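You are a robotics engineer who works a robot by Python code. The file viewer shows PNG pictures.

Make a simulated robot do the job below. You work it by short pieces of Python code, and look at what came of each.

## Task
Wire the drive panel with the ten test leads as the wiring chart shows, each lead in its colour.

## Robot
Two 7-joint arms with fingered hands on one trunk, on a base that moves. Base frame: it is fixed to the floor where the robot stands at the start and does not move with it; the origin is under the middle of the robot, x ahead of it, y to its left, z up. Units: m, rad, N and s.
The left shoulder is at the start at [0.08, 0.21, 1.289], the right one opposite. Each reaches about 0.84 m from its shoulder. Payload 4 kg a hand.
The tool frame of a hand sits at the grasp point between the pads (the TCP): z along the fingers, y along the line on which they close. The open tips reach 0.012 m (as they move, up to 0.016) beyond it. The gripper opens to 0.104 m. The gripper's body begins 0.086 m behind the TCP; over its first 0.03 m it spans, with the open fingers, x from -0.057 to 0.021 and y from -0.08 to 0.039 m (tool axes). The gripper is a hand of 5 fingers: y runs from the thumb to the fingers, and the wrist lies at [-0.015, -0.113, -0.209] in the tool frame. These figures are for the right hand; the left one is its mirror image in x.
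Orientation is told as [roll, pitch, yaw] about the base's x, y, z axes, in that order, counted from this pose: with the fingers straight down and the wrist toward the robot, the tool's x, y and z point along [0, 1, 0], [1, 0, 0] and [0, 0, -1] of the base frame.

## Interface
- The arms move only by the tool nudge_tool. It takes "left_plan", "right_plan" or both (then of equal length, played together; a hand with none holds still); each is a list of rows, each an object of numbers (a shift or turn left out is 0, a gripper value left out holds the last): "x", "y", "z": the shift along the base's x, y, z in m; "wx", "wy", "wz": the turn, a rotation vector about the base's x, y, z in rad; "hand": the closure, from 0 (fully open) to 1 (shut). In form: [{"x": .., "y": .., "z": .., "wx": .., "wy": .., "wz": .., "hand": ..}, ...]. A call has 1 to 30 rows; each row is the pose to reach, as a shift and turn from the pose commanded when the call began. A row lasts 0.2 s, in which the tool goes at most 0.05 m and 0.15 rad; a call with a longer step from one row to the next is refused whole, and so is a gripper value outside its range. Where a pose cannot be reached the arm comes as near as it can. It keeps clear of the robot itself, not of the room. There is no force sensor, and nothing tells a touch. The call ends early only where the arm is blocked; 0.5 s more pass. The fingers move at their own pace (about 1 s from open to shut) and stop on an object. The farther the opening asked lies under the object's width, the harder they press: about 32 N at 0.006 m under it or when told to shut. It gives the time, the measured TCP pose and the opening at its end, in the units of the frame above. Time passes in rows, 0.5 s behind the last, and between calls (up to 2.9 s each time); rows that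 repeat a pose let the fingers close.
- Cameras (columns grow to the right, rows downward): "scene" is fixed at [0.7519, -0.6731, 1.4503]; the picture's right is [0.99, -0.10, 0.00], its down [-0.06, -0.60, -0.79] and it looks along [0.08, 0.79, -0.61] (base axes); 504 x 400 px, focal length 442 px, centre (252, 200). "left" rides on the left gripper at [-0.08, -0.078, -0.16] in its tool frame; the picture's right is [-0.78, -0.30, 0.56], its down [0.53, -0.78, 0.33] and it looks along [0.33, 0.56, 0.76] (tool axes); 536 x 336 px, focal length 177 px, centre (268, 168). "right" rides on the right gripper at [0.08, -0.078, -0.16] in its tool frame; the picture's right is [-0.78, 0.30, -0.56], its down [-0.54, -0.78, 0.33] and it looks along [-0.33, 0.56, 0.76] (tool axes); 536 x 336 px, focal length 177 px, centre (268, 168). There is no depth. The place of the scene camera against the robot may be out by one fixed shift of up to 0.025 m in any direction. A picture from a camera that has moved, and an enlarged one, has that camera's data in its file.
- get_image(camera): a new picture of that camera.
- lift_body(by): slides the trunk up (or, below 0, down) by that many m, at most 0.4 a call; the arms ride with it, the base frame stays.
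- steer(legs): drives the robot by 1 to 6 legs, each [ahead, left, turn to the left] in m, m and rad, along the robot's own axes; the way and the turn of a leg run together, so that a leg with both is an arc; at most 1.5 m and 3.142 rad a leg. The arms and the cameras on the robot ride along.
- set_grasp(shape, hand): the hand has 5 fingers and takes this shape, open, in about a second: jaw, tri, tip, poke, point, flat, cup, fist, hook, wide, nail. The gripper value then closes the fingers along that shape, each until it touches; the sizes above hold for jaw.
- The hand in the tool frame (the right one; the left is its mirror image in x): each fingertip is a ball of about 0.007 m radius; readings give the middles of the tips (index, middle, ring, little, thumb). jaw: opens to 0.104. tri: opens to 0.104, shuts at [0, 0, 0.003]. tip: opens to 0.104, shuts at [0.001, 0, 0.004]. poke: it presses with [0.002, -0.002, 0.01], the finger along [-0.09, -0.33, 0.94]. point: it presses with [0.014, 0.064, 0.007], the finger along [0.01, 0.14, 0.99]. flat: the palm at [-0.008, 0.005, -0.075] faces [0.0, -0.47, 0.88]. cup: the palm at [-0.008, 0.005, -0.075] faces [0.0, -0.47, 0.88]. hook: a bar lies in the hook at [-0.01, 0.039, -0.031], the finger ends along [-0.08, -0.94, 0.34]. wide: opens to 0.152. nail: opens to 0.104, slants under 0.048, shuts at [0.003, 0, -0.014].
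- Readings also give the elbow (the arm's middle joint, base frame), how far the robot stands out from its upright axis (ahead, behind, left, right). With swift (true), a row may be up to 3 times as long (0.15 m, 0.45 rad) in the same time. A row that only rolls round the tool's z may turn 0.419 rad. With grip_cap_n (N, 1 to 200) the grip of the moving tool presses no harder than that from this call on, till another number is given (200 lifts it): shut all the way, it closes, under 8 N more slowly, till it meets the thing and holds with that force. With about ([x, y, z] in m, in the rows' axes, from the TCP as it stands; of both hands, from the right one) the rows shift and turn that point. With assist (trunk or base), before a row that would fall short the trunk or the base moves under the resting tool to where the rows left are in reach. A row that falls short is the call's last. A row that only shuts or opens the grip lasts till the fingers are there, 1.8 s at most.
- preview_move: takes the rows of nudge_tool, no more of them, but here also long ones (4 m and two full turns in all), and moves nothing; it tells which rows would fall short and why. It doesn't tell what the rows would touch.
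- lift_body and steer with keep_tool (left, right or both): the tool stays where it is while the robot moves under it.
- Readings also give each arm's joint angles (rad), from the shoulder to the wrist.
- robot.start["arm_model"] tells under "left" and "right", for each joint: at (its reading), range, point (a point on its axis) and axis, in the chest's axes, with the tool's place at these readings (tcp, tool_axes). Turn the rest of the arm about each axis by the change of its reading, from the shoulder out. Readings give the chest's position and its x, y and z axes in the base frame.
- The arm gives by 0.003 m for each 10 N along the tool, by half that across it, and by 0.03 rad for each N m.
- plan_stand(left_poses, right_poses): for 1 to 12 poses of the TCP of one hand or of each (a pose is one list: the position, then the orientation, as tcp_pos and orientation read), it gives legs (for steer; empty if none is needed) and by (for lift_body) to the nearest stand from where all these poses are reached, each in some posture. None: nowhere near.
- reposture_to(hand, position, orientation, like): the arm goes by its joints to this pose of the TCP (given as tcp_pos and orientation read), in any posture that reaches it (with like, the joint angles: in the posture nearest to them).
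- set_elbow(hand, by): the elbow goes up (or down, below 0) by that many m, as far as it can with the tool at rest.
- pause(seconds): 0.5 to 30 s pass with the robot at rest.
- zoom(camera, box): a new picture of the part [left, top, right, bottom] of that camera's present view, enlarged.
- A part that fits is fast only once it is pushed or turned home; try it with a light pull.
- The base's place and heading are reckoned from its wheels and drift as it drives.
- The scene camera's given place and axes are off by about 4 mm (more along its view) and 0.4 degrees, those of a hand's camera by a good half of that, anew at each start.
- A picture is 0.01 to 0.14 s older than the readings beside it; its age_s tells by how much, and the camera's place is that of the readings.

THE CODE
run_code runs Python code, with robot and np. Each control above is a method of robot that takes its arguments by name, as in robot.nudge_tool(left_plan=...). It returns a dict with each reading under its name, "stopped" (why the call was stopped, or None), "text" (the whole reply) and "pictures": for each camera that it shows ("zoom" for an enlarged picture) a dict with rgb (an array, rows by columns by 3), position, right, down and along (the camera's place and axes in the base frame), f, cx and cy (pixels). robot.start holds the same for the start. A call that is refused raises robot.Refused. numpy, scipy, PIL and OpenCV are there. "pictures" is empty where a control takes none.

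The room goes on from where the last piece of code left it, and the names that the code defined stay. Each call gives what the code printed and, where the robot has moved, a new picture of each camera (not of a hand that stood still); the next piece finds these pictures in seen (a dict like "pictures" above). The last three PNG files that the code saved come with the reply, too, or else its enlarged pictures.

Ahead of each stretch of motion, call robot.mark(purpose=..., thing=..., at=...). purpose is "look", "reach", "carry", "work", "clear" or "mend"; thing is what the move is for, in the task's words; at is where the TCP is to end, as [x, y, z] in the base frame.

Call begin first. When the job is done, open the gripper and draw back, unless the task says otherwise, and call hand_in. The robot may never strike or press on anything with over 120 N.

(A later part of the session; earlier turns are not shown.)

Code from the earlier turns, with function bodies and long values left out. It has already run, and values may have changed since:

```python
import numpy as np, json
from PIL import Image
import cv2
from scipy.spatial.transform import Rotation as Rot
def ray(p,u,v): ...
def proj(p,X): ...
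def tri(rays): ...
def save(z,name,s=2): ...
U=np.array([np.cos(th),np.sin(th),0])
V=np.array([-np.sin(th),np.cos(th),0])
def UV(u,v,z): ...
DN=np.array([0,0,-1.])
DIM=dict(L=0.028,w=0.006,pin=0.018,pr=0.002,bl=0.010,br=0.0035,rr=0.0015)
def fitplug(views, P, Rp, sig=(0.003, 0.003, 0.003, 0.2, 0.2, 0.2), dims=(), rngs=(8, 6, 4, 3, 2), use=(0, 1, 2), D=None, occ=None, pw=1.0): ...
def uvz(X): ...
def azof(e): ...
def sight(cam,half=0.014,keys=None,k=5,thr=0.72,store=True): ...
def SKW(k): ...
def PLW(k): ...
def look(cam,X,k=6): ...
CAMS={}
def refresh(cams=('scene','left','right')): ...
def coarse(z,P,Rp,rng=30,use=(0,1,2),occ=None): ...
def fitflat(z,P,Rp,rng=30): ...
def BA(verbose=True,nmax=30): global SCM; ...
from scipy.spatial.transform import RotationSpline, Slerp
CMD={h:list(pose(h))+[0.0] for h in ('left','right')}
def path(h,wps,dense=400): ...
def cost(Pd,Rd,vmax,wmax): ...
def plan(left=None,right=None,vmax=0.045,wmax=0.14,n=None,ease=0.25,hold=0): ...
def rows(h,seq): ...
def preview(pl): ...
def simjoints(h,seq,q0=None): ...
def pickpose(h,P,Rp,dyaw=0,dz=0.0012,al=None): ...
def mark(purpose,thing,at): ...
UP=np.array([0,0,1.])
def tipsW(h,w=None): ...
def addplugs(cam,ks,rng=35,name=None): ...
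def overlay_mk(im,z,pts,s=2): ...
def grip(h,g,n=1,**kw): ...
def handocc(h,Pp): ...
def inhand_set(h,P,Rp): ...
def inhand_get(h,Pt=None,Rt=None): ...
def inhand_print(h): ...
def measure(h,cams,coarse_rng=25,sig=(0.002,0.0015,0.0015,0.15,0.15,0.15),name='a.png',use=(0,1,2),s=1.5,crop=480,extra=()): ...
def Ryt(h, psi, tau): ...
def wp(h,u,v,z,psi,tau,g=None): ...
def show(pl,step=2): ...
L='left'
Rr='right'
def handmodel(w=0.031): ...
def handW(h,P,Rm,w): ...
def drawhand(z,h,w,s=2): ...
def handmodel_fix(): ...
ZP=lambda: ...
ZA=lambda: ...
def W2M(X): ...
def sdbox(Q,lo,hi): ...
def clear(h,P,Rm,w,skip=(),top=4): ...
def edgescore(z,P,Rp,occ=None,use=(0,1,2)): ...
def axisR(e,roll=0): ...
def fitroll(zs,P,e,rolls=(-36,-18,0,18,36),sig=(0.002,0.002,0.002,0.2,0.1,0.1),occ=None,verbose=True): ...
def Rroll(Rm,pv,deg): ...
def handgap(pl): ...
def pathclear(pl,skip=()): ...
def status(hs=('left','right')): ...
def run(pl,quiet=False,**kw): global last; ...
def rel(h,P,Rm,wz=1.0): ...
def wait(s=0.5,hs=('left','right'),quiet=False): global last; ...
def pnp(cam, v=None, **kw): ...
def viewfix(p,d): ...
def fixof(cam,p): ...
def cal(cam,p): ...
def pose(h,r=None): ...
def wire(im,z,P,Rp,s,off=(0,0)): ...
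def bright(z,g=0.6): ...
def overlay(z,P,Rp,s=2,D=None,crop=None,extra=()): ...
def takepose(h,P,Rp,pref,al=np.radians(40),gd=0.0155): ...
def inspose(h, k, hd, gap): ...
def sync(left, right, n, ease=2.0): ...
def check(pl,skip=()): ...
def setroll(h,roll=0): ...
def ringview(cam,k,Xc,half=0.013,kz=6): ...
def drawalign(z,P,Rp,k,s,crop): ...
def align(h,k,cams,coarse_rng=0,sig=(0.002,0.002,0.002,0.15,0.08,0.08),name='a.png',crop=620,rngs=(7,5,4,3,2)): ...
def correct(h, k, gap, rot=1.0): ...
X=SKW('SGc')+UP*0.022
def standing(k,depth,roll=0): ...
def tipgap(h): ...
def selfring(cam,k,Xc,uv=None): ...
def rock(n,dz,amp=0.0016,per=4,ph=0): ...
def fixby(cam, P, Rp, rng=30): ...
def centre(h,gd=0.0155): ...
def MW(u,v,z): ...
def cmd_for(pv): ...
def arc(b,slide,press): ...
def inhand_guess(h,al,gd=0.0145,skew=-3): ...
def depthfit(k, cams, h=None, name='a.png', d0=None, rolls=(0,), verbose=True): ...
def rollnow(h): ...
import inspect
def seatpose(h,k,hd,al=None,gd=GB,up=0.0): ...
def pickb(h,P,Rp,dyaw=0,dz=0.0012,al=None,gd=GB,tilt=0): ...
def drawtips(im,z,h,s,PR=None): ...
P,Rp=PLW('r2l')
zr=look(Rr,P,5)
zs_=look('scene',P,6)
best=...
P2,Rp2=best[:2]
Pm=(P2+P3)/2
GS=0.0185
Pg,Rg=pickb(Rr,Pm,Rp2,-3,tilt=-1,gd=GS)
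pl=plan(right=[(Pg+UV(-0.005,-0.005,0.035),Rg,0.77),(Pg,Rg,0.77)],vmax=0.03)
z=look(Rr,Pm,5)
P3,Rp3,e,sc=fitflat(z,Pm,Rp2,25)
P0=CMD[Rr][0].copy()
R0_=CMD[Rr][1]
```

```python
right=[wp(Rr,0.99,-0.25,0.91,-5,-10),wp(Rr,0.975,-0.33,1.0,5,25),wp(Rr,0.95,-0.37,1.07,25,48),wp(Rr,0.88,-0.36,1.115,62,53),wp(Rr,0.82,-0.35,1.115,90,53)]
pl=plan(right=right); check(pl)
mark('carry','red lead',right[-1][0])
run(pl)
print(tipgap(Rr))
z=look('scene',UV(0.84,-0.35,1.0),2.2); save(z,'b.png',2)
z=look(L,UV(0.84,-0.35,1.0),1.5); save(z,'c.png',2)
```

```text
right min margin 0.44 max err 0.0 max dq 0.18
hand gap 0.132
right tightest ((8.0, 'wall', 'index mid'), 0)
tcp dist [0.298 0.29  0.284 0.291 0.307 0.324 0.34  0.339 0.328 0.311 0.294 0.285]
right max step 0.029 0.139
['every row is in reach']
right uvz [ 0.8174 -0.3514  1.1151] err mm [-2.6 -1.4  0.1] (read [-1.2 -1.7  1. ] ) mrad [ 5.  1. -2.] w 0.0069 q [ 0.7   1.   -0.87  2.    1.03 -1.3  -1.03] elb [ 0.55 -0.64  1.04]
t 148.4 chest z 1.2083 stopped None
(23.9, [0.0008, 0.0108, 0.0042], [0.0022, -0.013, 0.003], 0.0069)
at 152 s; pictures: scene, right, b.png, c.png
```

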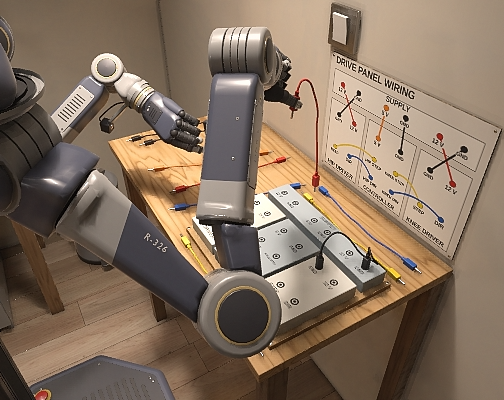

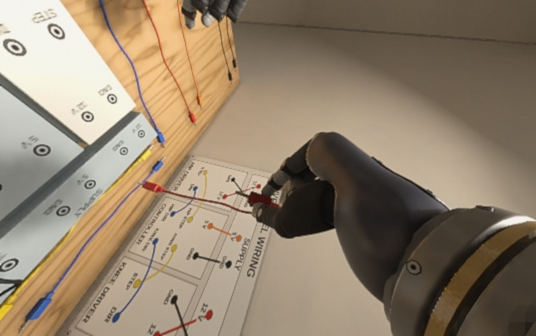

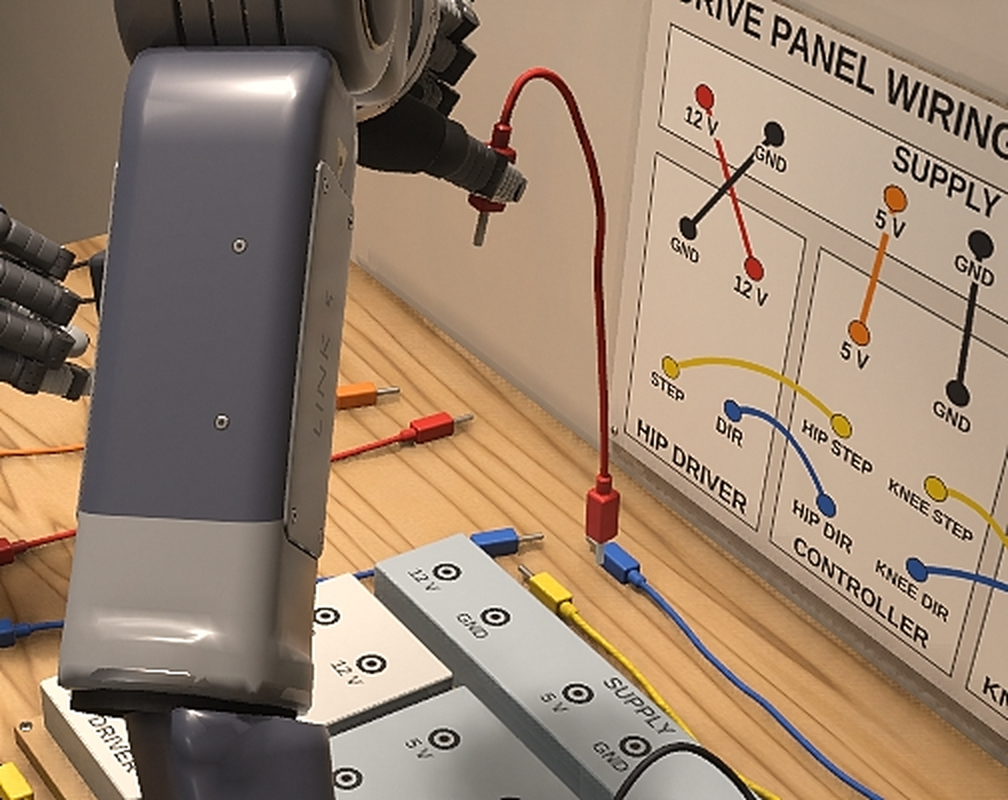

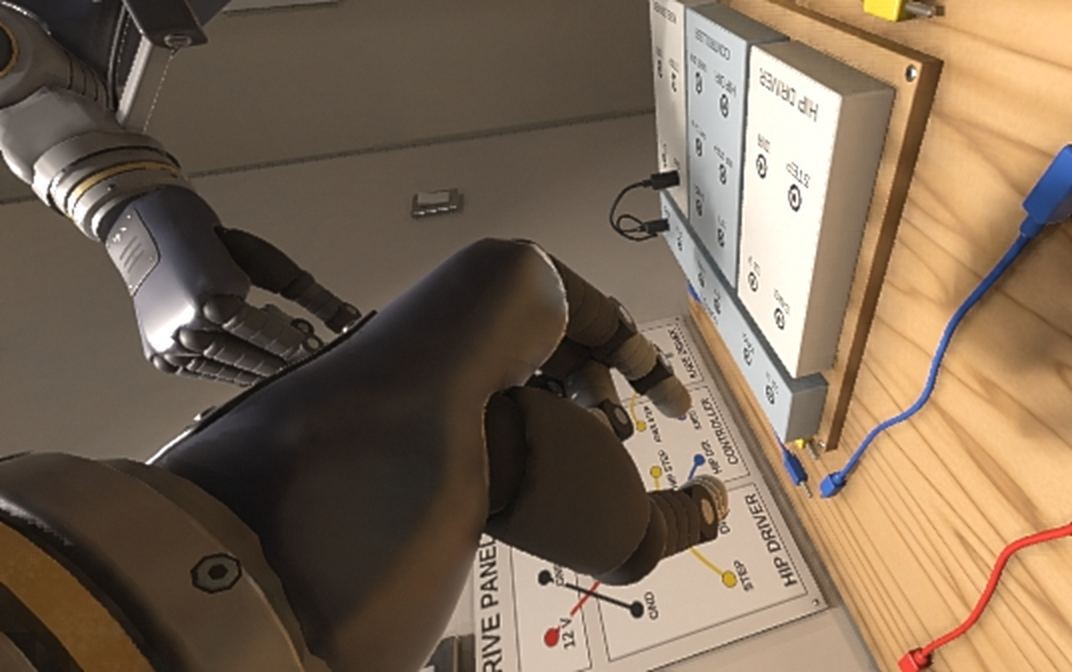

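```python
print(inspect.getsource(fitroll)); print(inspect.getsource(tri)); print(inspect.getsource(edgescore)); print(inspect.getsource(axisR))
refresh(); pnp(Rr)
ps=cal('scene',CAMS['scene']); pr_=cal(Rr,CAMS[Rr])
X=tri([(ps,316,181),(pr_,153,187)]) if True else None
print(X)
```

```text
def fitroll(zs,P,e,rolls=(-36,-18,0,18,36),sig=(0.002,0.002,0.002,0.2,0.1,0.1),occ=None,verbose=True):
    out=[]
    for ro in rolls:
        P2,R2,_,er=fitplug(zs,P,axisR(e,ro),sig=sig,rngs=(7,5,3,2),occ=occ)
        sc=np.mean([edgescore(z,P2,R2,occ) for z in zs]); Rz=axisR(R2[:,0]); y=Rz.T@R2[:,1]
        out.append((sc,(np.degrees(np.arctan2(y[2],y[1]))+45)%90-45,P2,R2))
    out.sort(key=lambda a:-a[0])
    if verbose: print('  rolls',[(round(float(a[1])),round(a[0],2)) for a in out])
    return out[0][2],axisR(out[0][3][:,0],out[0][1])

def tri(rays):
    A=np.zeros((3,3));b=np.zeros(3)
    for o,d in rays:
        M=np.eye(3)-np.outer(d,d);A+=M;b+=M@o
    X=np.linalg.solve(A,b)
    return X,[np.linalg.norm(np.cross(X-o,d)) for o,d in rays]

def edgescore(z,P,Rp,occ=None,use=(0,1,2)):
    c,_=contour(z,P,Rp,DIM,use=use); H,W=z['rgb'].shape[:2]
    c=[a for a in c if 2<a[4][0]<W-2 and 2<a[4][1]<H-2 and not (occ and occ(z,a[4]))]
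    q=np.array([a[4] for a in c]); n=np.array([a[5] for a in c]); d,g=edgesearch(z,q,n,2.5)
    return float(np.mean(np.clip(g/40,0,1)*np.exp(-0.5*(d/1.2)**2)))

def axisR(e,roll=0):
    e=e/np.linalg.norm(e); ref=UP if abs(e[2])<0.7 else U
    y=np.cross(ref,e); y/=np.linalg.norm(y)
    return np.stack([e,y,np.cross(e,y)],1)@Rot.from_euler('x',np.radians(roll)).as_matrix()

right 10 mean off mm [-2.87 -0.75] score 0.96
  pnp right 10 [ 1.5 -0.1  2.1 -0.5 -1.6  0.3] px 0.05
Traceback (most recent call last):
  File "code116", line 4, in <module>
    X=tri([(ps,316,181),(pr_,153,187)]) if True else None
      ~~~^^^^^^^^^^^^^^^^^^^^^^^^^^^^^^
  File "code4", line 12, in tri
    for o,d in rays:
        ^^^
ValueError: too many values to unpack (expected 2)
at 153 s; pictures: 1325_zoom.png, 1326_zoom.png, 1327_zoom.png
```

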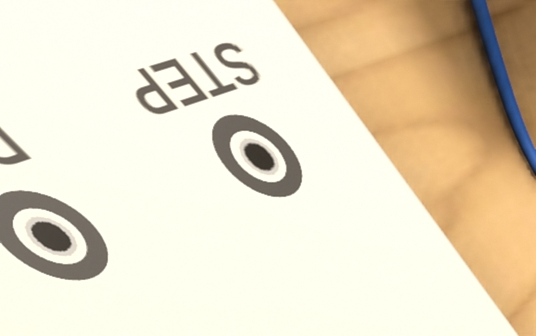

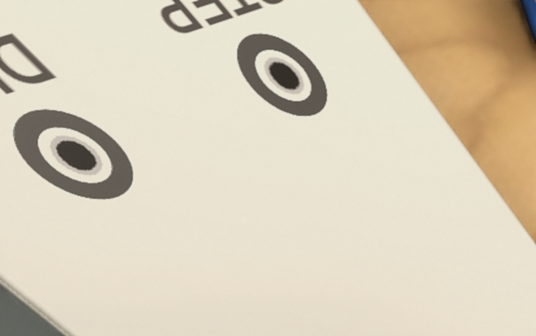

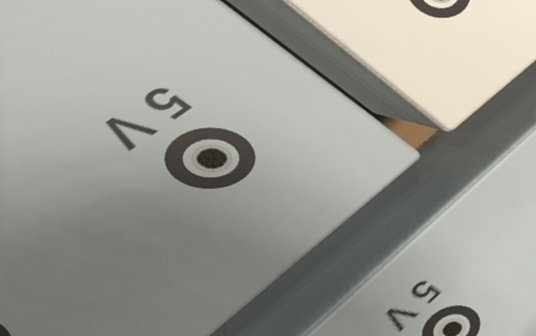

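```python
def hang(picks,name='a.png'):
    # picks: {cam:(x,y)} body centre of the hanging plug in the full pictures
    X,er=tri([ray(cal(c,CAMS[c]),*p) for c,p in picks.items()]); P=X+DN*0.0125; zs=[look(c,X,6) for c in picks]
    rs=[]
    for z in zs:
        d,sc=coarse(z,P,axisR(DN,20),25); q=proj(z,P)+d; rs.append(ray(z,q[0],q[1]))
    P,er=tri(rs); P,Rp=fitroll(zs,P,DN)
    print('hanging plug',uvz(P),'dir',uvz(Rp[:,0]),'face az %.0f'%(azof(Rp[:,1])%90),'miss mm',np.round(1000*np.array(er),1))
    Image.fromarray(np.hstack([overlay(z,P,Rp,s=2.5,crop=480) for z in zs])).save(name); return P,Rp
PH,RH=hang({'scene':(316,181),Rr:(153,187)})
```

```text
rolls [(-9, np.float64(0.89)), (-9, np.float64(0.89)), (-10, np.float64(0.89)), (-9, np.float64(0.89)), (-24, np.float64(0.8))]
hanging plug [ 0.8867 -0.3504  0.9071] dir [ 0.0069  0.0278 -0.9996] face az 9 miss mm [0.3 0.3]
at 153 s; pictures: a.png
```

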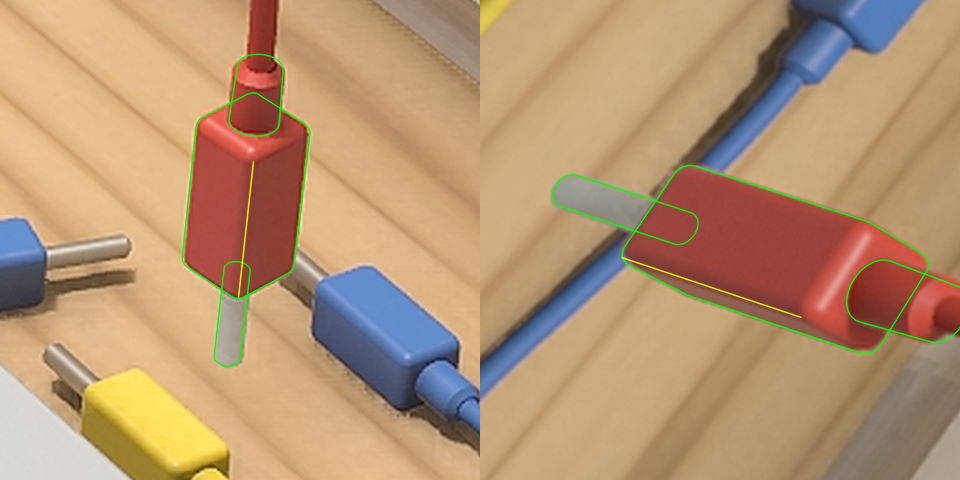

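```python
GT=0.020
Pt,Rt,hv=takepose(L,PH,RH,-10,al=np.radians(38),gd=GT); Pt=Pt-UP*0.0015; print(uvz(Pt),azof(hv))
pl=plan(left=[(Pt-hv*0.055+UP*0.008+V*0.012,Rt,0.70),(Pt-hv*0.025,Rt,0.70),(Pt,Rt,0.70)],vmax=0.04); check(pl)
mark('reach','red lead, second plug',Pt)
run(pl); pnp(L); pnp(Rr)
def seeplug(h,P,Rp,cams,gd=GT,name='a.png'):
    zs=[look(c,P-Rp[:,0]*0.008,6) for c in cams]; occ=handocc(h,P); rs=[]
    for z in zs:
        d,sc=coarse(z,P,Rp,28,occ=occ); q=proj(z,P)+d; rs.append(ray(z,q[0],q[1]))
    if len(zs)>1: P,er=tri(rs)
    P,Rp,_,e=fitplug(zs,P,Rp,sig=(0.002,0.002,0.002,0.2,0.1,0.1),rngs=(7,5,3,2),occ=occ,pw=1.5)
    inhand_set(h,P,Rp); inhand_print(h); print('  rms %.2f'%e,'at',uvz(P),'centre',np.round(1000*uvz(centre(h,gd)),1))
    Image.fromarray(np.hstack([drawtips(overlay(z,P,Rp,s=2),z,h,2)[:672,250:800] for z in zs])).save(name); return P,Rp
PH,RH=seeplug(L,PH,RH,[L,Rr])
```

```text
[ 0.8848 -0.3513  0.9282] 9.174115325941203
left min margin 0.44 max err 0.0 max dq 0.24
hand gap 0.047
left tightest ((75.0, 'blocks', 'index tip'), 8)
tcp dist [0.279 0.232 0.193 0.178 0.196]
left max step 0.037 0.071
['every row is in reach']
left uvz [ 0.8824 -0.3497  0.9309] err mm [-2.4  1.6  2.7] (read [-1.3  2.1  2.9] ) mrad [-2.  1. -5.] w 0.0329 q [-0.11  0.61 -0.69  1.45  0.11 -0.9  -0.85] elb [ 0.53 -0.06  0.95]
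t 156.3 chest z 1.2087 stopped None
left 11 mean off mm [-0.55  1.56] score 0.95
  pnp left 11 [ 0.6 -1.6 -0.   0.8 -0.3  1.7] px 0.04
right 10 mean off mm [-2.9  -0.77] score 0.95
  pnp right 10 [ 1.7  0.1  2.  -1.1 -1.4 -0.2] px 0.04
left in hand: alpha 40.7 skew -1.8 roll -1.6 tip [-28.9  -5.8  24.2] pinch in plug [-18.5  -3.4   2.8]
  rms 0.28 at [ 0.882  -0.3454  0.9096] centre [-3.1  3.   1.2]
at 156 s; pictures: scene, left, a.png
```

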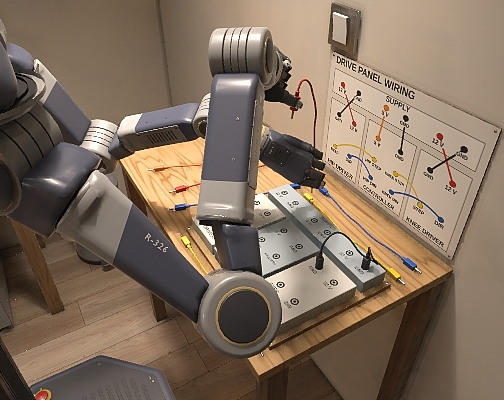

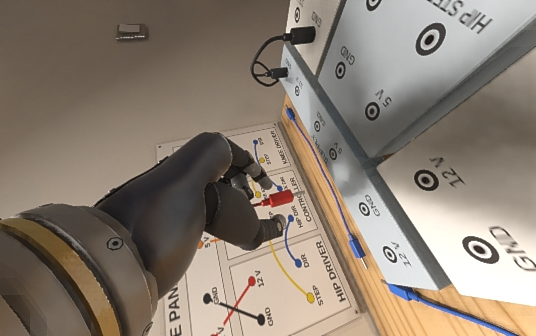

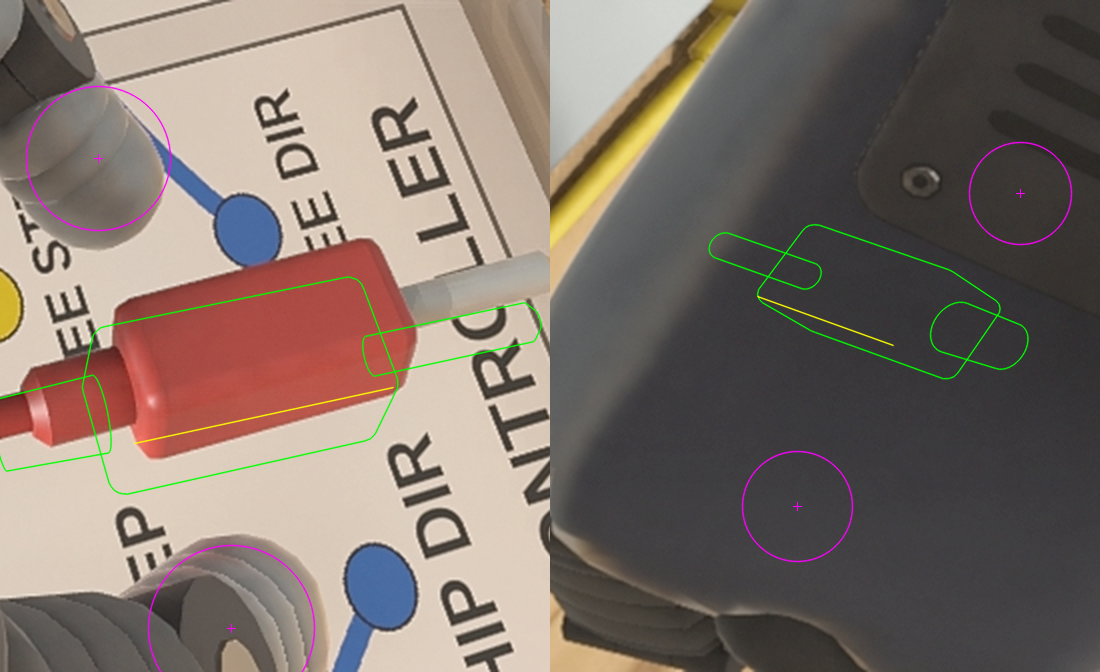

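```python
def seeplug(h,P,Rp,gd=GT,name='a.png'):
    z=look(h,P-Rp[:,0]*0.008,6); occ=handocc(h,P)
    d,sc=coarse(z,P,Rp,28,occ=occ); dep=(P-z['position'])@z['along']; P=P+(z['right']*d[0]+z['down']*d[1])*dep/z['f']
    P,Rp,_,e=fitplug([z],P,Rp,sig=(0.001,0.001,0.001,0.2,0.06,0.06),rngs=(7,5,3,2),occ=occ,pw=1.5)
    inhand_set(h,P,Rp); inhand_print(h); print('  rms %.2f'%e,'at',uvz(P),'centre',np.round(1000*uvz(centre(h,gd)),1))
    Image.fromarray(drawtips(overlay(z,P,Rp,s=1.5),z,h,1.5)).save(name); return P,Rp
PH,RH=seeplug(L,UV(0.8867,-0.3504,0.9071),axisR(UV(0.0069,0.0278,-0.9996),-9))
```

```text
left in hand: alpha 38.3 skew -0.2 roll -2.2 tip [-30.7  -0.3  29.3] pinch in plug [-23.    1.1  -1.7]
  rms 0.36 at [ 0.8865 -0.3498  0.9051] centre [ 2.1 -0.6 -3.3]
at 156 s; pictures: a.png
```

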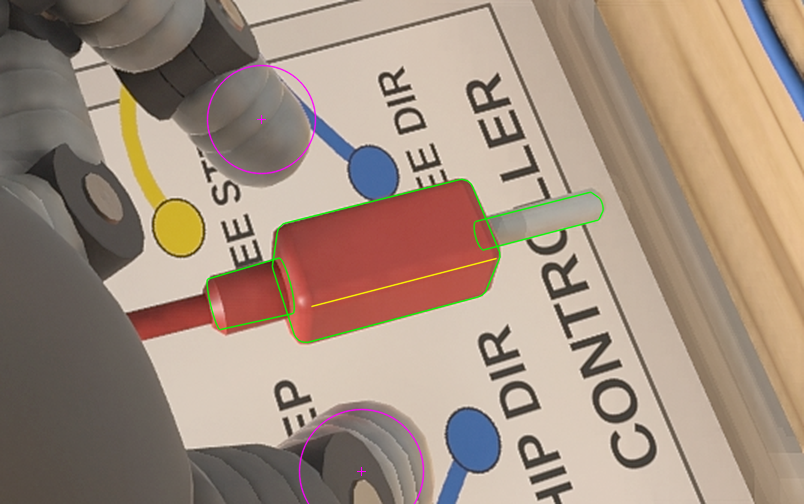

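```python
Pn=CMD[L][0]+UV(0.0015,-0.0006,-0.0035); Rn=CMD[L][1]
mark('reach','red lead, second plug',Pn)
run({L:[(Pn,Rn,0.78)]+[(Pn,Rn,1.0)]*5},grip_cap_n=6)
print(tipgap(L)); pnp(L)
inhand_guess(L,38,0.020,0)
zs=measure(L,[L],coarse_rng=20,s=2,crop=560,sig=(0.001,0.001,0.001,0.15,0.1,0.1))
print(tipgap(Rr)); pnp(Rr)
zs=measure(Rr,[Rr,'scene'],coarse_rng=20,s=2,crop=560,name='b.png')
```

```text
left uvz [ 0.8836 -0.3516  0.927 ] err mm [-2.7  0.3  2.3] (read [-1.3  1.   1.7] ) mrad [-2.  1. -2.] w 0.0056 q [-0.12  0.61 -0.69  1.43  0.11 -0.89 -0.85] elb [ 0.53 -0.05  0.96]
t 159.0 chest z 1.2087 stopped None
(21.4, [-0.0017, 0.0075, 0.0044], [-0.0001, -0.0138, 0.0035], 0.0056)
left 11 mean off mm [-0.53  0.55] score 0.96
  pnp left 11 [ 0.6 -0.7 -0.1  0.9 -1.5 -1.1] px 0.06
left in hand: alpha 38.7 skew -5.5 roll -2.2 tip [-28.8  -5.   26.6] pinch in plug [-19.6  -1.6   0.3]
  rms 0.58 pin dir [ 0.0028  0.1223 -0.9925] tip [ 0.8866 -0.346   0.8881]
(24.3, [0.0008, 0.0108, 0.0042], [0.0022, -0.0135, 0.0047], 0.0062)
right 10 mean off mm [-0.05  0.03] score 0.95
  pnp right 10 [ 1.7 -0.1  2.  -0.6 -1.6 -0.3] px 0.04
right in hand: alpha 35.2 skew -7.4 roll 9.8 tip [28.7 -5.2 24.2] pinch in plug [-17.6   0.4   0.5]
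  rms 0.4 pin dir [-0.0293 -0.124  -0.9919] tip [ 0.821  -0.3577  1.0796]
at 160 s; pictures: scene, left, a.png, b.png
```

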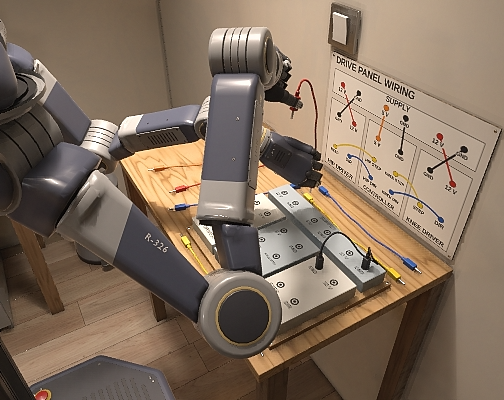

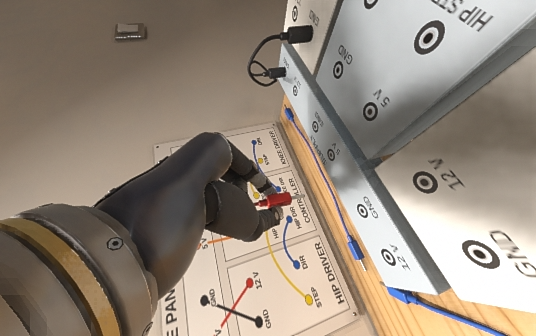

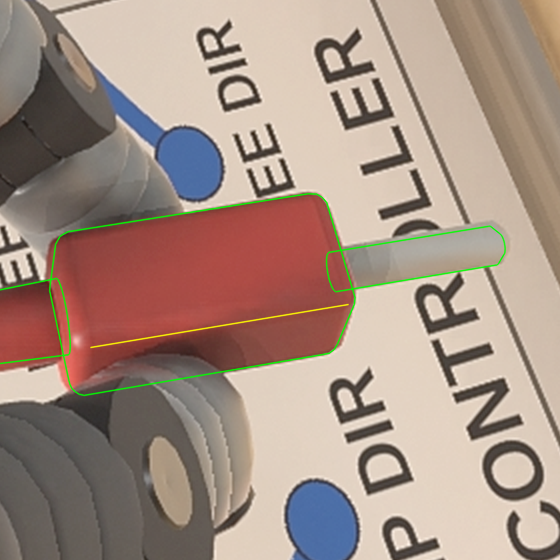

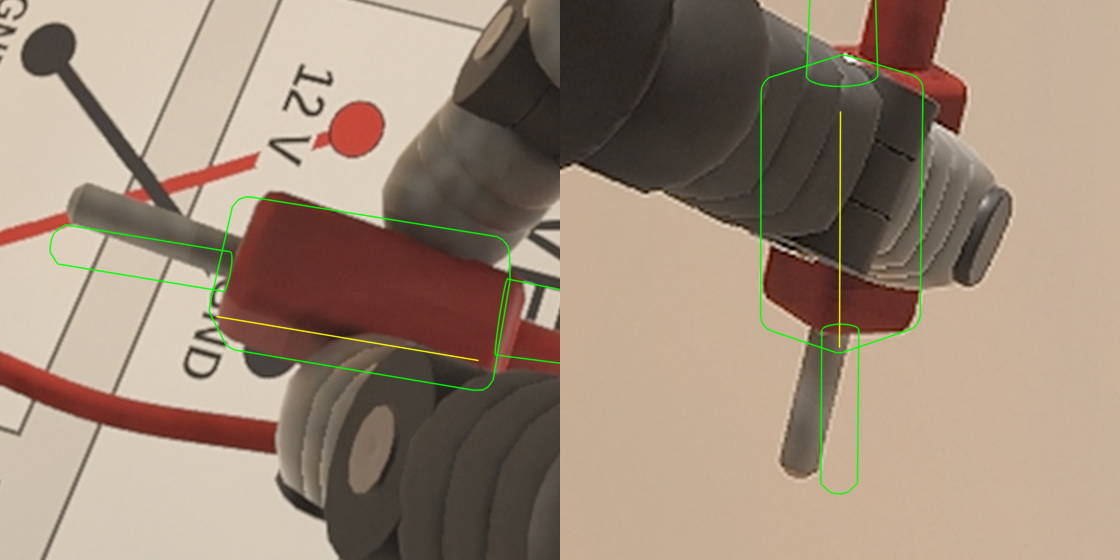

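```python
def refit(h,cams,das=(-18,-9,0,9),dss=(-5,4),dro=(0,),name='a.png',gd=0.018,zs=None):
    P,Rp=inhand_get(h); Pt,Rt=pose(h); piv=P-Rp[:,0]*gd; zs=zs or [look(c,P,6) for c in cams]; occ=handocc(h,P); out=[]
    s=1 if h=='right' else -1
    for da in das:
        for ds in dss:
            for ro in dro:
                dR=Rot.from_rotvec(-s*Rt[:,1]*np.radians(da)).as_matrix(); R1=dR@Rp
                ax=np.cross(R1[:,0],Rt[:,1]); R1=Rot.from_rotvec(ax/np.linalg.norm(ax)*np.radians(ds)).as_matrix()@R1@Rot.from_euler('x',np.radians(ro)).as_matrix(); P1=piv+R1[:,0]*gd
                d,sc=coarse(zs[0],P1,R1,10,occ=occ); z=zs[0]; P1=P1+(z['right']*d[0]+z['down']*d[1])*((P1-z['position'])@z['along'])/z['f']
                P1,R1,_,e=fitplug(zs,P1,R1,sig=(0.002,0.002,0.002,0.2,0.12,0.12),rngs=(7,5,3,2),occ=occ,pw=1.5)
                out.append((np.mean([edgescore(z,P1,R1,occ) for z in zs]),P1,R1))
    out.sort(key=lambda a:-a[0]); print('  scores',[round(float(a[0]),2) for a in out]); _,P,Rp=out[0]
    inhand_set(h,P,Rp); inhand_print(h)
    Image.fromarray(np.hstack([overlay(z,P,Rp,s=2,crop=520) for z in zs])).save(name)
refit(Rr,[Rr,'scene'],dro=(0,12))
```

```text
scores [0.76, 0.76, 0.76, 0.56, 0.5, 0.49, 0.48, 0.37, 0.34, 0.34, 0.29, 0.26, 0.24, 0.24, 0.23, 0.22]
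right in hand: alpha 24.1 skew -1.4 roll 8.5 tip [29.9 -2.2 21.1] pinch in plug [-16.4  -0.6   3.6]
at 160 s; pictures: a.png
```

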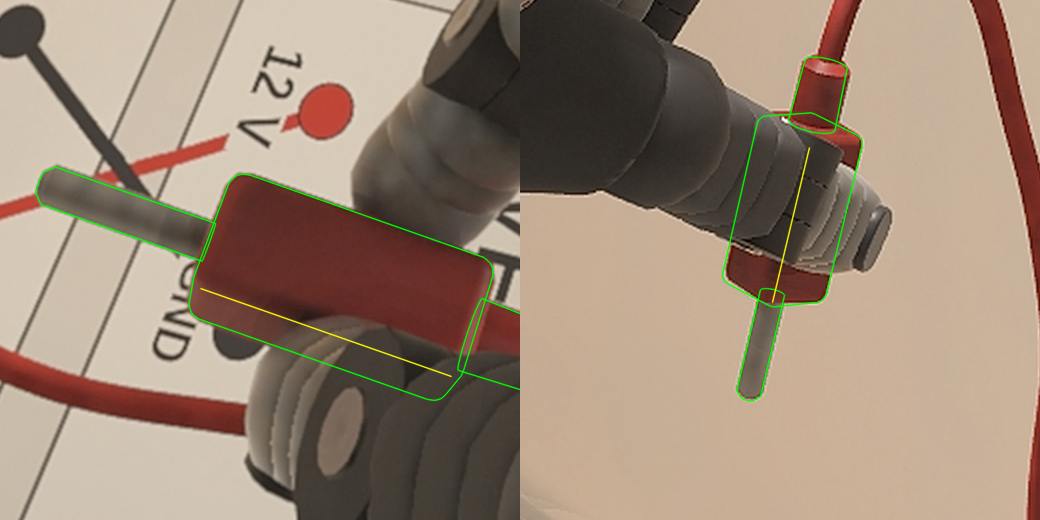

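```python
Xc=UV(0.85,-0.51,0.885)
zs_=look('scene',Xc,4); zl=look(L,Xc,4)
def dark(z,thr):
    a=z['rgb'].astype(float); return a.max(-1)<thr
g=np.stack(np.meshgrid(np.arange(0.78,0.95,0.0015),np.arange(-0.58,-0.46,0.0015),np.arange(0.846,0.95,0.0015),indexing='ij'),-1).reshape(-1,3); X=g@np.array([U,V,UP]); ok=np.ones(len(X),bool)
for z,thr in ((zs_,62),(zl,52)):
    m=dark(z,thr); uv=proj(z,X).astype(int); H,W=m.shape; ins=(uv[:,0]>=0)&(uv[:,0]<W)&(uv[:,1]>=0)&(uv[:,1]<H); ok&=ins; ok[ins]&=m[uv[ins,1],uv[ins,0]]
Q=g[ok]; im=np.full((480,680,3),255,np.uint8)
for q in Q[np.argsort(Q[:,2])]:
    c=cv2.applyColorMap(np.uint8([[np.clip((q[2]-0.845)/0.09,0,1)*255]]),cv2.COLORMAP_JET)[0,0][::-1]; cv2.circle(im,(int((q[0]-0.78)*4000),int((-0.46-q[1])*4000)),3,[int(x) for x in c],-1)
for k in ('S12c','SGc','KG','K12'):
    q=uvz(SKW(k)); cv2.circle(im,(int((q[0]-0.78)*4000),int((-0.46-q[1])*4000)),30,(0,0,0),1)
save(im,'a.png',1); save(zl,'b.png',1.5)
```

```text
at 160 s; pictures: a.png, b.png
```

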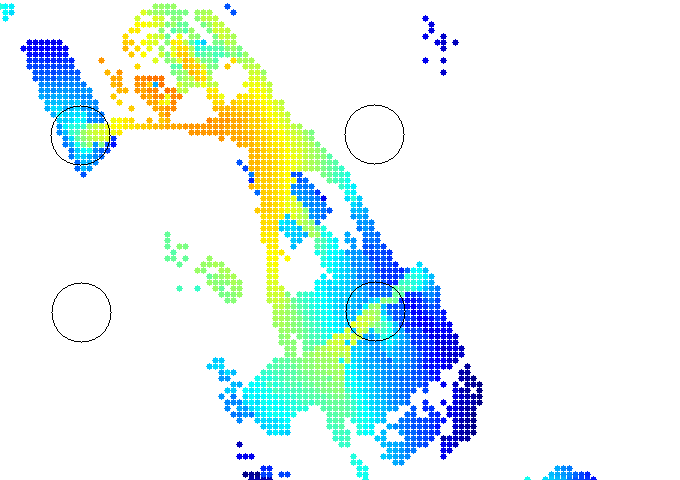

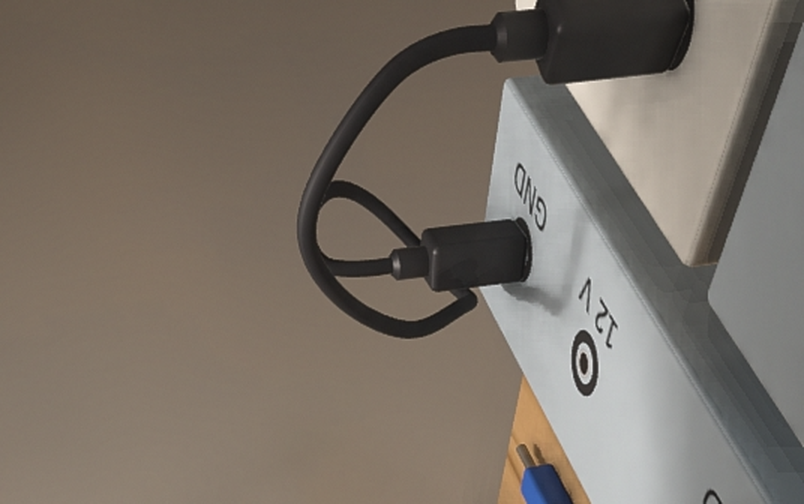

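```python
Pi,Ri=inspose(L,'S12c',-25,0.004); print(uvz(Pi),clear(L,Pi-UP*0.009,Ri,0.006))
Rmid=Rot.from_matrix([CMD[L][1],Ri]).mean().as_matrix()
left=[(UV(0.884,-0.385,0.925),Rmid),(Pi+UV(0.002,0.045,0.012),Ri),(Pi+UV(0,0.012,0.002),Ri),(Pi,Ri)]
right=[wp(Rr,0.835,-0.45,1.075,90,53),wp(Rr,0.84,-0.555,0.985,88,53),wp(Rr,0.84,-0.605,0.935,86,53),wp(Rr,0.838,-0.615,0.925,85,53)]
pl=sync(left,right,14); check(pl)
```

```text
[ 0.8704 -0.4937  0.8854] [(19.2, 'SGc', 'index tip'), (22.4, 'blocks', 'thumb tip'), (22.6, 'SGc', 'index mid'), (23.5, 'KG', 'index prox')]
left min margin 0.83 max err 0.0 max dq 0.15
right min margin 0.59 max err 0.0 max dq 0.11
hand gap 0.044
left tightest ((21.1, 'SGc', 'index tip'), 13)
right tightest ((71.7, 'SGc', 'index mid'), 12)
tcp dist [0.2   0.185 0.169 0.156 0.144 0.138 0.133]
left max step 0.016 0.08
right max step 0.031 0.016
['every row is in reach']
at 160 s; pictures: scene
```

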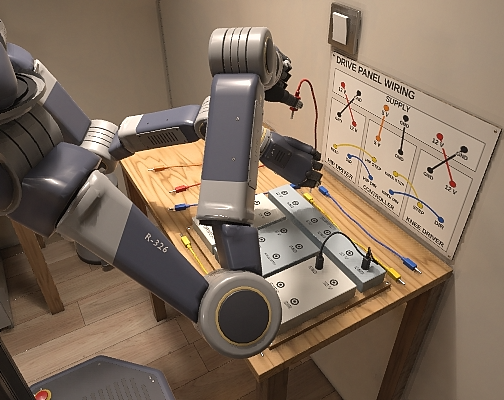

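```python
mark('carry','red lead plug to 12 V of supply',Pi)
run(pl,grip_cap_n=7)
pnp(L); pnp(Rr); print(tipgap(L),tipgap(Rr))
zs=align(L,'S12c',[L,Rr],coarse_rng=20)
z=look('scene',SKW('S12c')+UP*0.04,2.5); save(z,'b.png',2)
```

```text
left uvz [ 0.8699 -0.4936  0.887 ] err mm [-0.5  0.1  1.6] (read [-0.1 -0.1  1.4] ) mrad [ 3. -4. -0.] w 0.0061 q [-0.25  0.84 -0.76  0.89  1.23 -0.61 -1.84] elb [ 0.58 -0.09  1.  ]
right uvz [ 0.8347 -0.6185  0.9252] err mm [-3.3 -3.5  0.2] (read [-0.4 -2.6 -0.6] ) mrad [3. 3. 1.] w 0.0073 q [ 1.26  0.6  -0.83  1.49  1.36 -1.3  -2.16] elb [ 0.4  -0.62  0.95]
t 163.0 chest z 1.2098 stopped None
left 9 mean off mm [1.78 0.27] score 0.9
  pnp left 8 [-0.4 -1.5 -1.1  0.2  1.5 -1.3] px 0.07
right 12 mean off mm [-1.8  -1.75] score 0.9
  pnp right 11 [ 1.6  0.1  0.6 -0.2  0.1 -0.1] px 0.03
(21.7, [-0.0012, 0.0079, 0.0035], [-0.0001, -0.0138, 0.0035], 0.0061) (23.6, [0.0008, 0.0108, 0.0042], [0.0029, -0.0127, 0.0033], 0.0073)
  ring left 0.88 shift mm 0.15
  ring right 0.78 shift mm 0.0
left in hand: alpha 37.9 skew -4.0 roll -0.6 tip [-29.1  -4.6  26.2] pinch in plug [-20.1  -0.9   0.5]
  rms 0.33 tip-socket mm [-1.9 -1.3  4.5] tilt deg [-1.1 -0.9]
at 163 s; pictures: scene, right, left, a.png, b.png
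```

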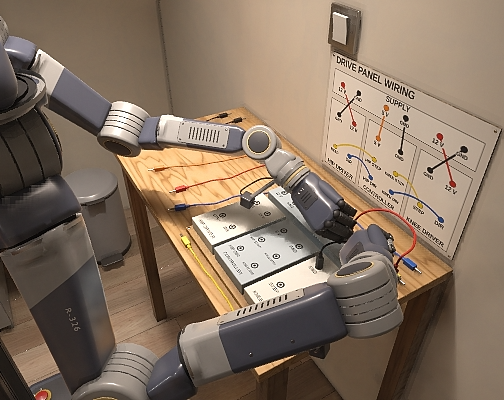

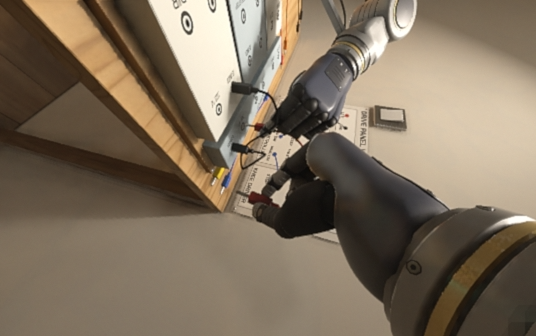

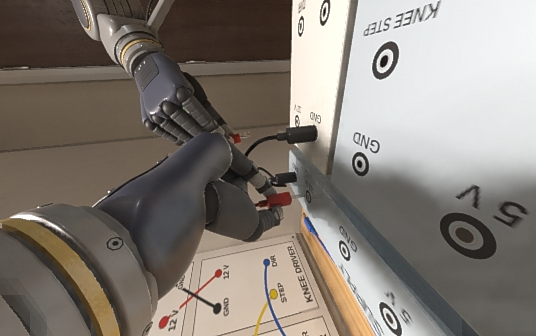

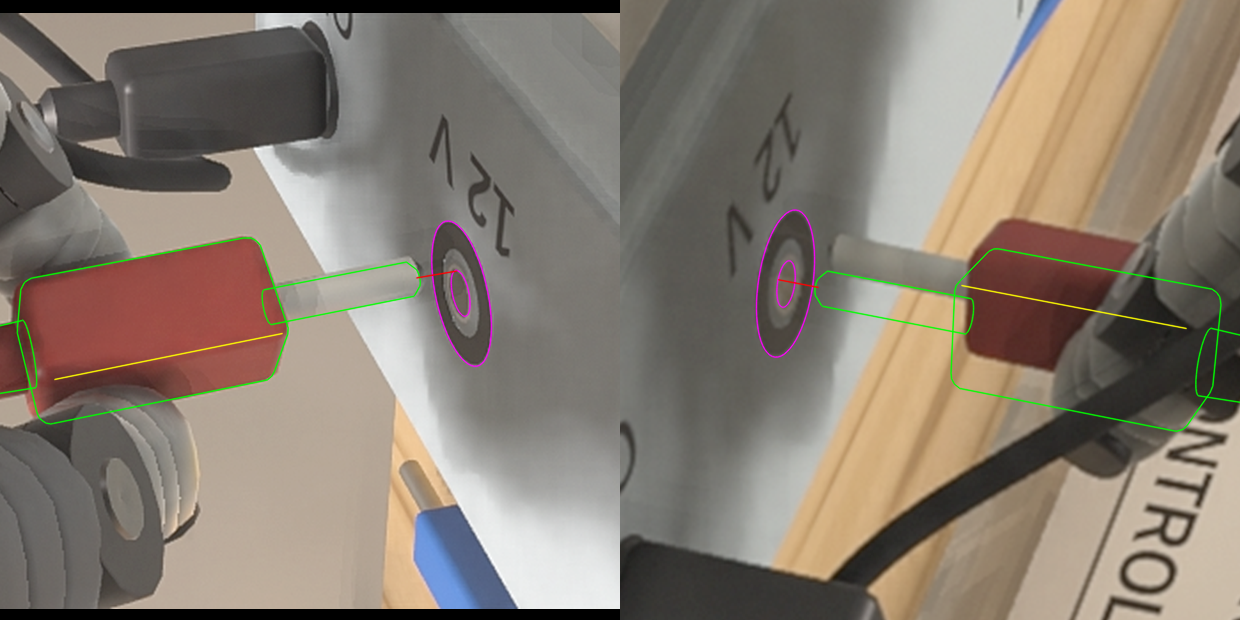

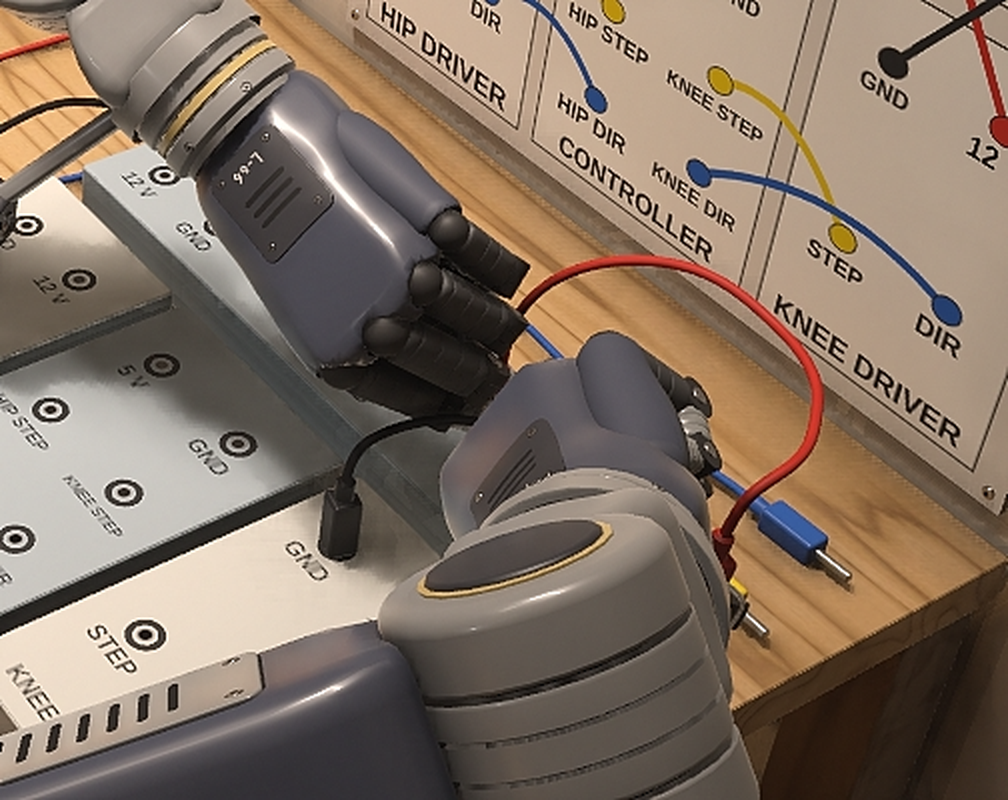

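```python
def align(h,k,cams,coarse_rng=0,sig=(0.002,0.002,0.002,0.15,0.08,0.08),name='a.png',crop=560,rngs=(7,5,4,3,2),das=(0,)):
    P0,R0=inhand_get(h); Pt,Rt=pose(h); Xc=(P0-R0[:,0]*0.012+SKW(k))/2; zs=[]; info=[]
    for c in cams:
        z,sc,sh=ringview(c,k,Xc); zs.append(z); info.append((c,round(float(sc),2),round(float(sh*1000),2)))
    print('  rings',info)
    occ=handocc(h,P0); out=[]; s=1 if h=='right' else -1
    for da in das:
        Rp=Rot.from_rotvec(-s*Rt[:,1]*np.radians(da)).as_matrix()@R0; P=P0-R0[:,0]*0.018+Rp[:,0]*0.018; starts=[P]
        if coarse_rng:
            rs=[]
            for z in zs:
                d,sc=coarse(z,P,Rp,coarse_rng,occ=occ,use=(0,1)); q=proj(z,P)+d; rs.append(ray(z,q[0],q[1]))
            o,d=rs[0]; starts=[o+d*((P-o)@d)]
            if len(zs)>1: starts.append(tri(rs)[0])
        for P in starts:
            P1,R1,_,e=fitplug(zs,P,Rp,sig=sig,rngs=rngs,occ=occ,pw=2.0); sc=[edgescore(z,P1,R1,occ,use=(0,1)) for z in zs]; out.append((np.mean(sc),P1,R1,sc))
    out.sort(key=lambda a:-a[0]); _,P,Rp,sc=out[0]
    inhand_set(h,P,Rp); inhand_print(h); tip=P+Rp[:,0]*DIM['pin']
    print('  score',np.round(sc,2),'tip-socket mm',np.round(1000*uvz(tip-SKW(k)),2),'tilt deg',np.round(np.degrees(uvz(Rp[:,0])[:2]),1))
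    ims=[]
    for z in zs:
        px=np.linalg.norm(proj(z,P+UP*0.01)-proj(z,P))/10; px=max(px,z['f']/np.linalg.norm(P-z['position'])/1000)
        ims.append(drawalign(z,P,Rp,k,float(np.clip(8.5/px,1,3)),crop))
    Image.fromarray(np.hstack(ims)).save(name); return zs
zs=align(L,'S12c',[L,Rr],coarse_rng=25)
```

```text
rings [('left', 0.88, 0.15), ('right', 0.79, 0.09)]
left in hand: alpha 36.9 skew -4.3 roll -3.8 tip [-30.3  -6.   22.8] pinch in plug [-19.1   0.3  -2.4]
  score [0.53 0.76] tip-socket mm [-4.4  1.6  5.5] tilt deg [-1.9 -0.2]
at 163 s; pictures: a.png
```

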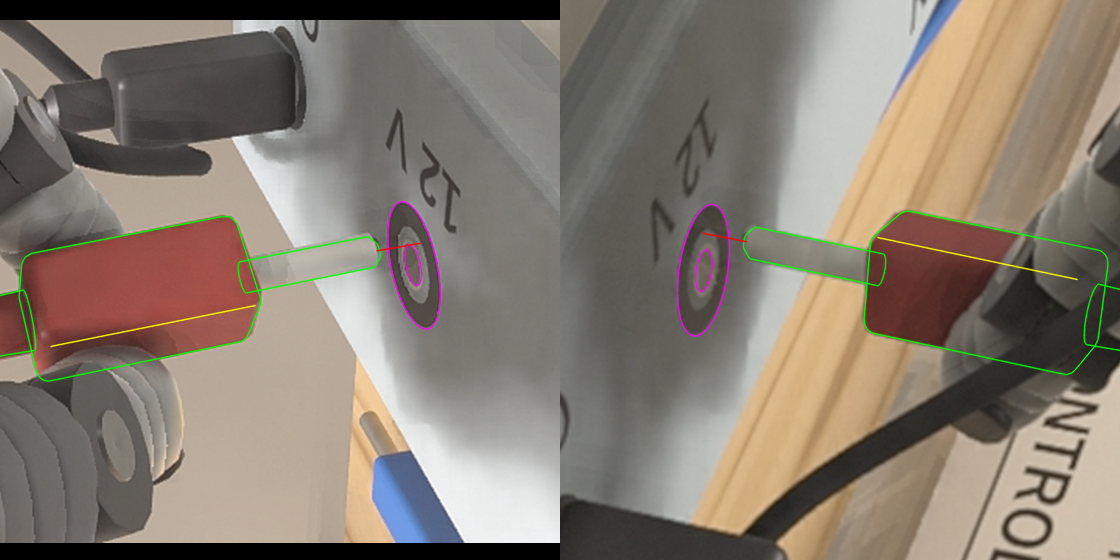

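```python
def hover(h,k,gap=0.0015,rot=1.0,cams=(L,Rr),thing='',n=2):
    Pn,Rn=correct(h,k,gap,rot); P0,R0,g=CMD[h]; mark('carry',thing,Pn)
    seq=[]
    for i in range(1,n+1):
        f=i/n; d=Pn-P0; seq.append((P0+np.array([d[0]*min(1,f*1.4),d[1]*min(1,f*1.4),d[2]*f]),Slerp([0,1],Rot.from_matrix([R0,Rn]))(f).as_matrix(),g))
    run({h:seq},quiet=True); refresh(); pnp(L); pnp(Rr); status([h])
    return align(h,k,[h]+[c for c in cams if c!=h],coarse_rng=10)
zs=hover(L,'S12c',thing='red lead plug to 12 V of supply')
```

```text
left 8 mean off mm [-1.26  1.  ] score 0.9
  pnp left 7 [ 1.6 -1.1 -0.2 -1.1 -0.3  0.2] px 0.06
right 12 mean off mm [-2.1  -0.73] score 0.9
  pnp right 11 [ 1.8 -1.4  0.8 -1.1  1.3 -1.5] px 0.03
left uvz [ 0.8717 -0.4965  0.8821] err mm [-1.9 -1.1  0.7] (read [-0.1  0.4  0.1] ) mrad [ 1.  2. -4.] w 0.0061 q [-0.26  0.84 -0.75  0.87  1.24 -0.59 -1.88] elb [ 0.58 -0.09  1.  ]
t 163.8 chest z 1.2098 stopped None
  rings [('left', 0.85, 0.09), ('right', 0.78, 0.07)]
left in hand: alpha 36.6 skew -4.5 roll -3.9 tip [-30.5  -6.1  22.7] pinch in plug [-19.2   0.2  -2.4]
  score [0.53 0.64] tip-socket mm [-0.7  0.2  1.8] tilt deg [-0.5  0.3]
at 164 s; pictures: scene, left, a.png
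```

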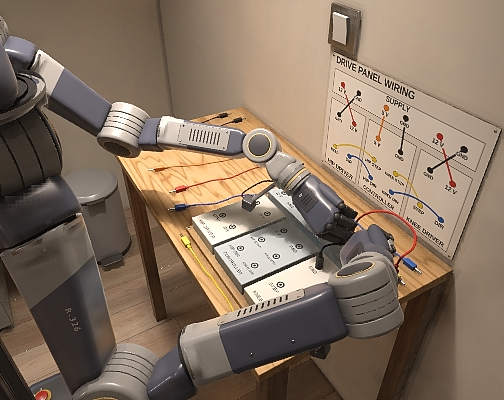

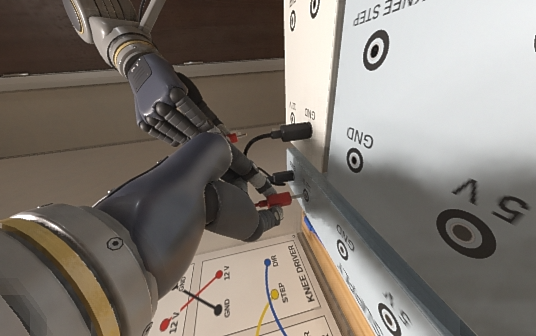

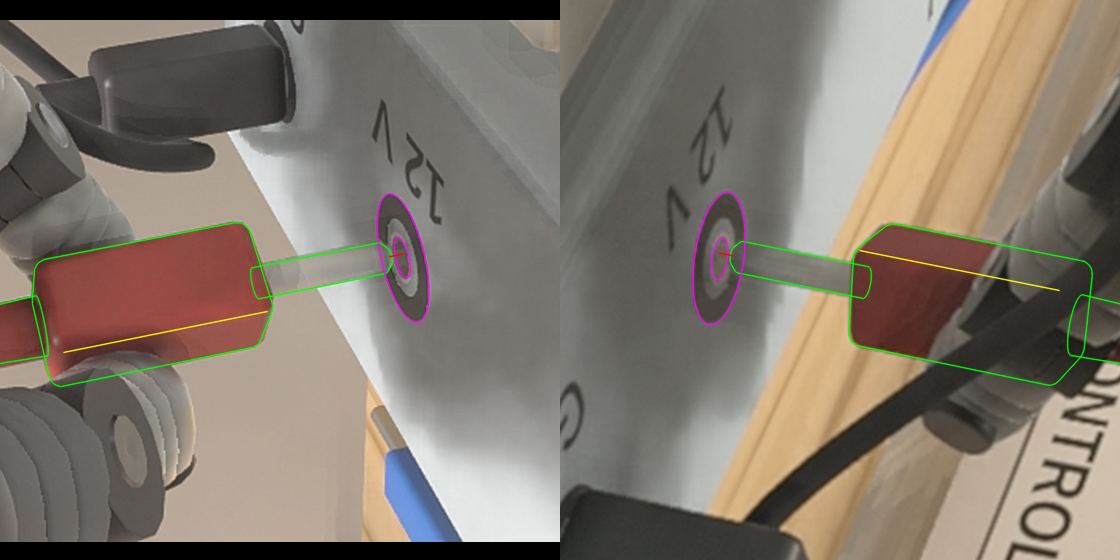

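```python
def enter(h,k,depth=0.003,cams=(L,Rr),thing='',extra=(0,0)):
    P,Rp=inhand_get(h); tip=P+Rp[:,0]*DIM['pin']; d=SKW(k)-tip+UV(extra[0],extra[1],0); lat=np.array([d[0],d[1],0]); P0,R0,g=CMD[h]
    Pn=P0+lat+UP*(d[2]-depth); mark('work',thing,Pn)
    run({h:[(P0+lat+UP*min(d[2]+0.0008,0),R0,g),(P0+lat+UP*(d[2]-depth*0.4),R0,g),(Pn,R0,g)]},quiet=True); refresh(); pnp(L); pnp(Rr); status([h])
    return align(h,k,[h]+[c for c in cams if c!=h],coarse_rng=10)
zs=enter(L,'S12c',0.0035,thing='red lead plug into 12 V of supply')
```

```text
left 8 mean off mm [ 1.81 -0.44] score 0.88
  pnp left 7 [-0.2 -1.  -1.1  2.3  0.9 -1. ] px 0.05
right 12 mean off mm [ 0.07 -0.08] score 0.9
  pnp right 11 [ 1.7 -1.4  0.9 -1.2  1.2 -1.5] px 0.02
left uvz [ 0.8721 -0.4965  0.8769] err mm [-2.2 -0.9  0.8] (read [-1.   0.3  1.2] ) mrad [ 1.  3. -2.] w 0.0061 q [-0.27  0.84 -0.75  0.86  1.25 -0.58 -1.91] elb [ 0.58 -0.09  1.  ]
t 164.7 chest z 1.2099 stopped None
  rings [('left', 0.84, 0.09), ('right', 0.8, 0.15)]
left in hand: alpha 37.1 skew -4.7 roll -3.9 tip [-30.   -6.3  22.8] pinch in plug [-18.9   0.2  -2.4]
  score [0.52 0.54] tip-socket mm [ 0.1  0.2 -3.2] tilt deg [0.1 0.3]
at 165 s; pictures: scene, left, a.png
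```

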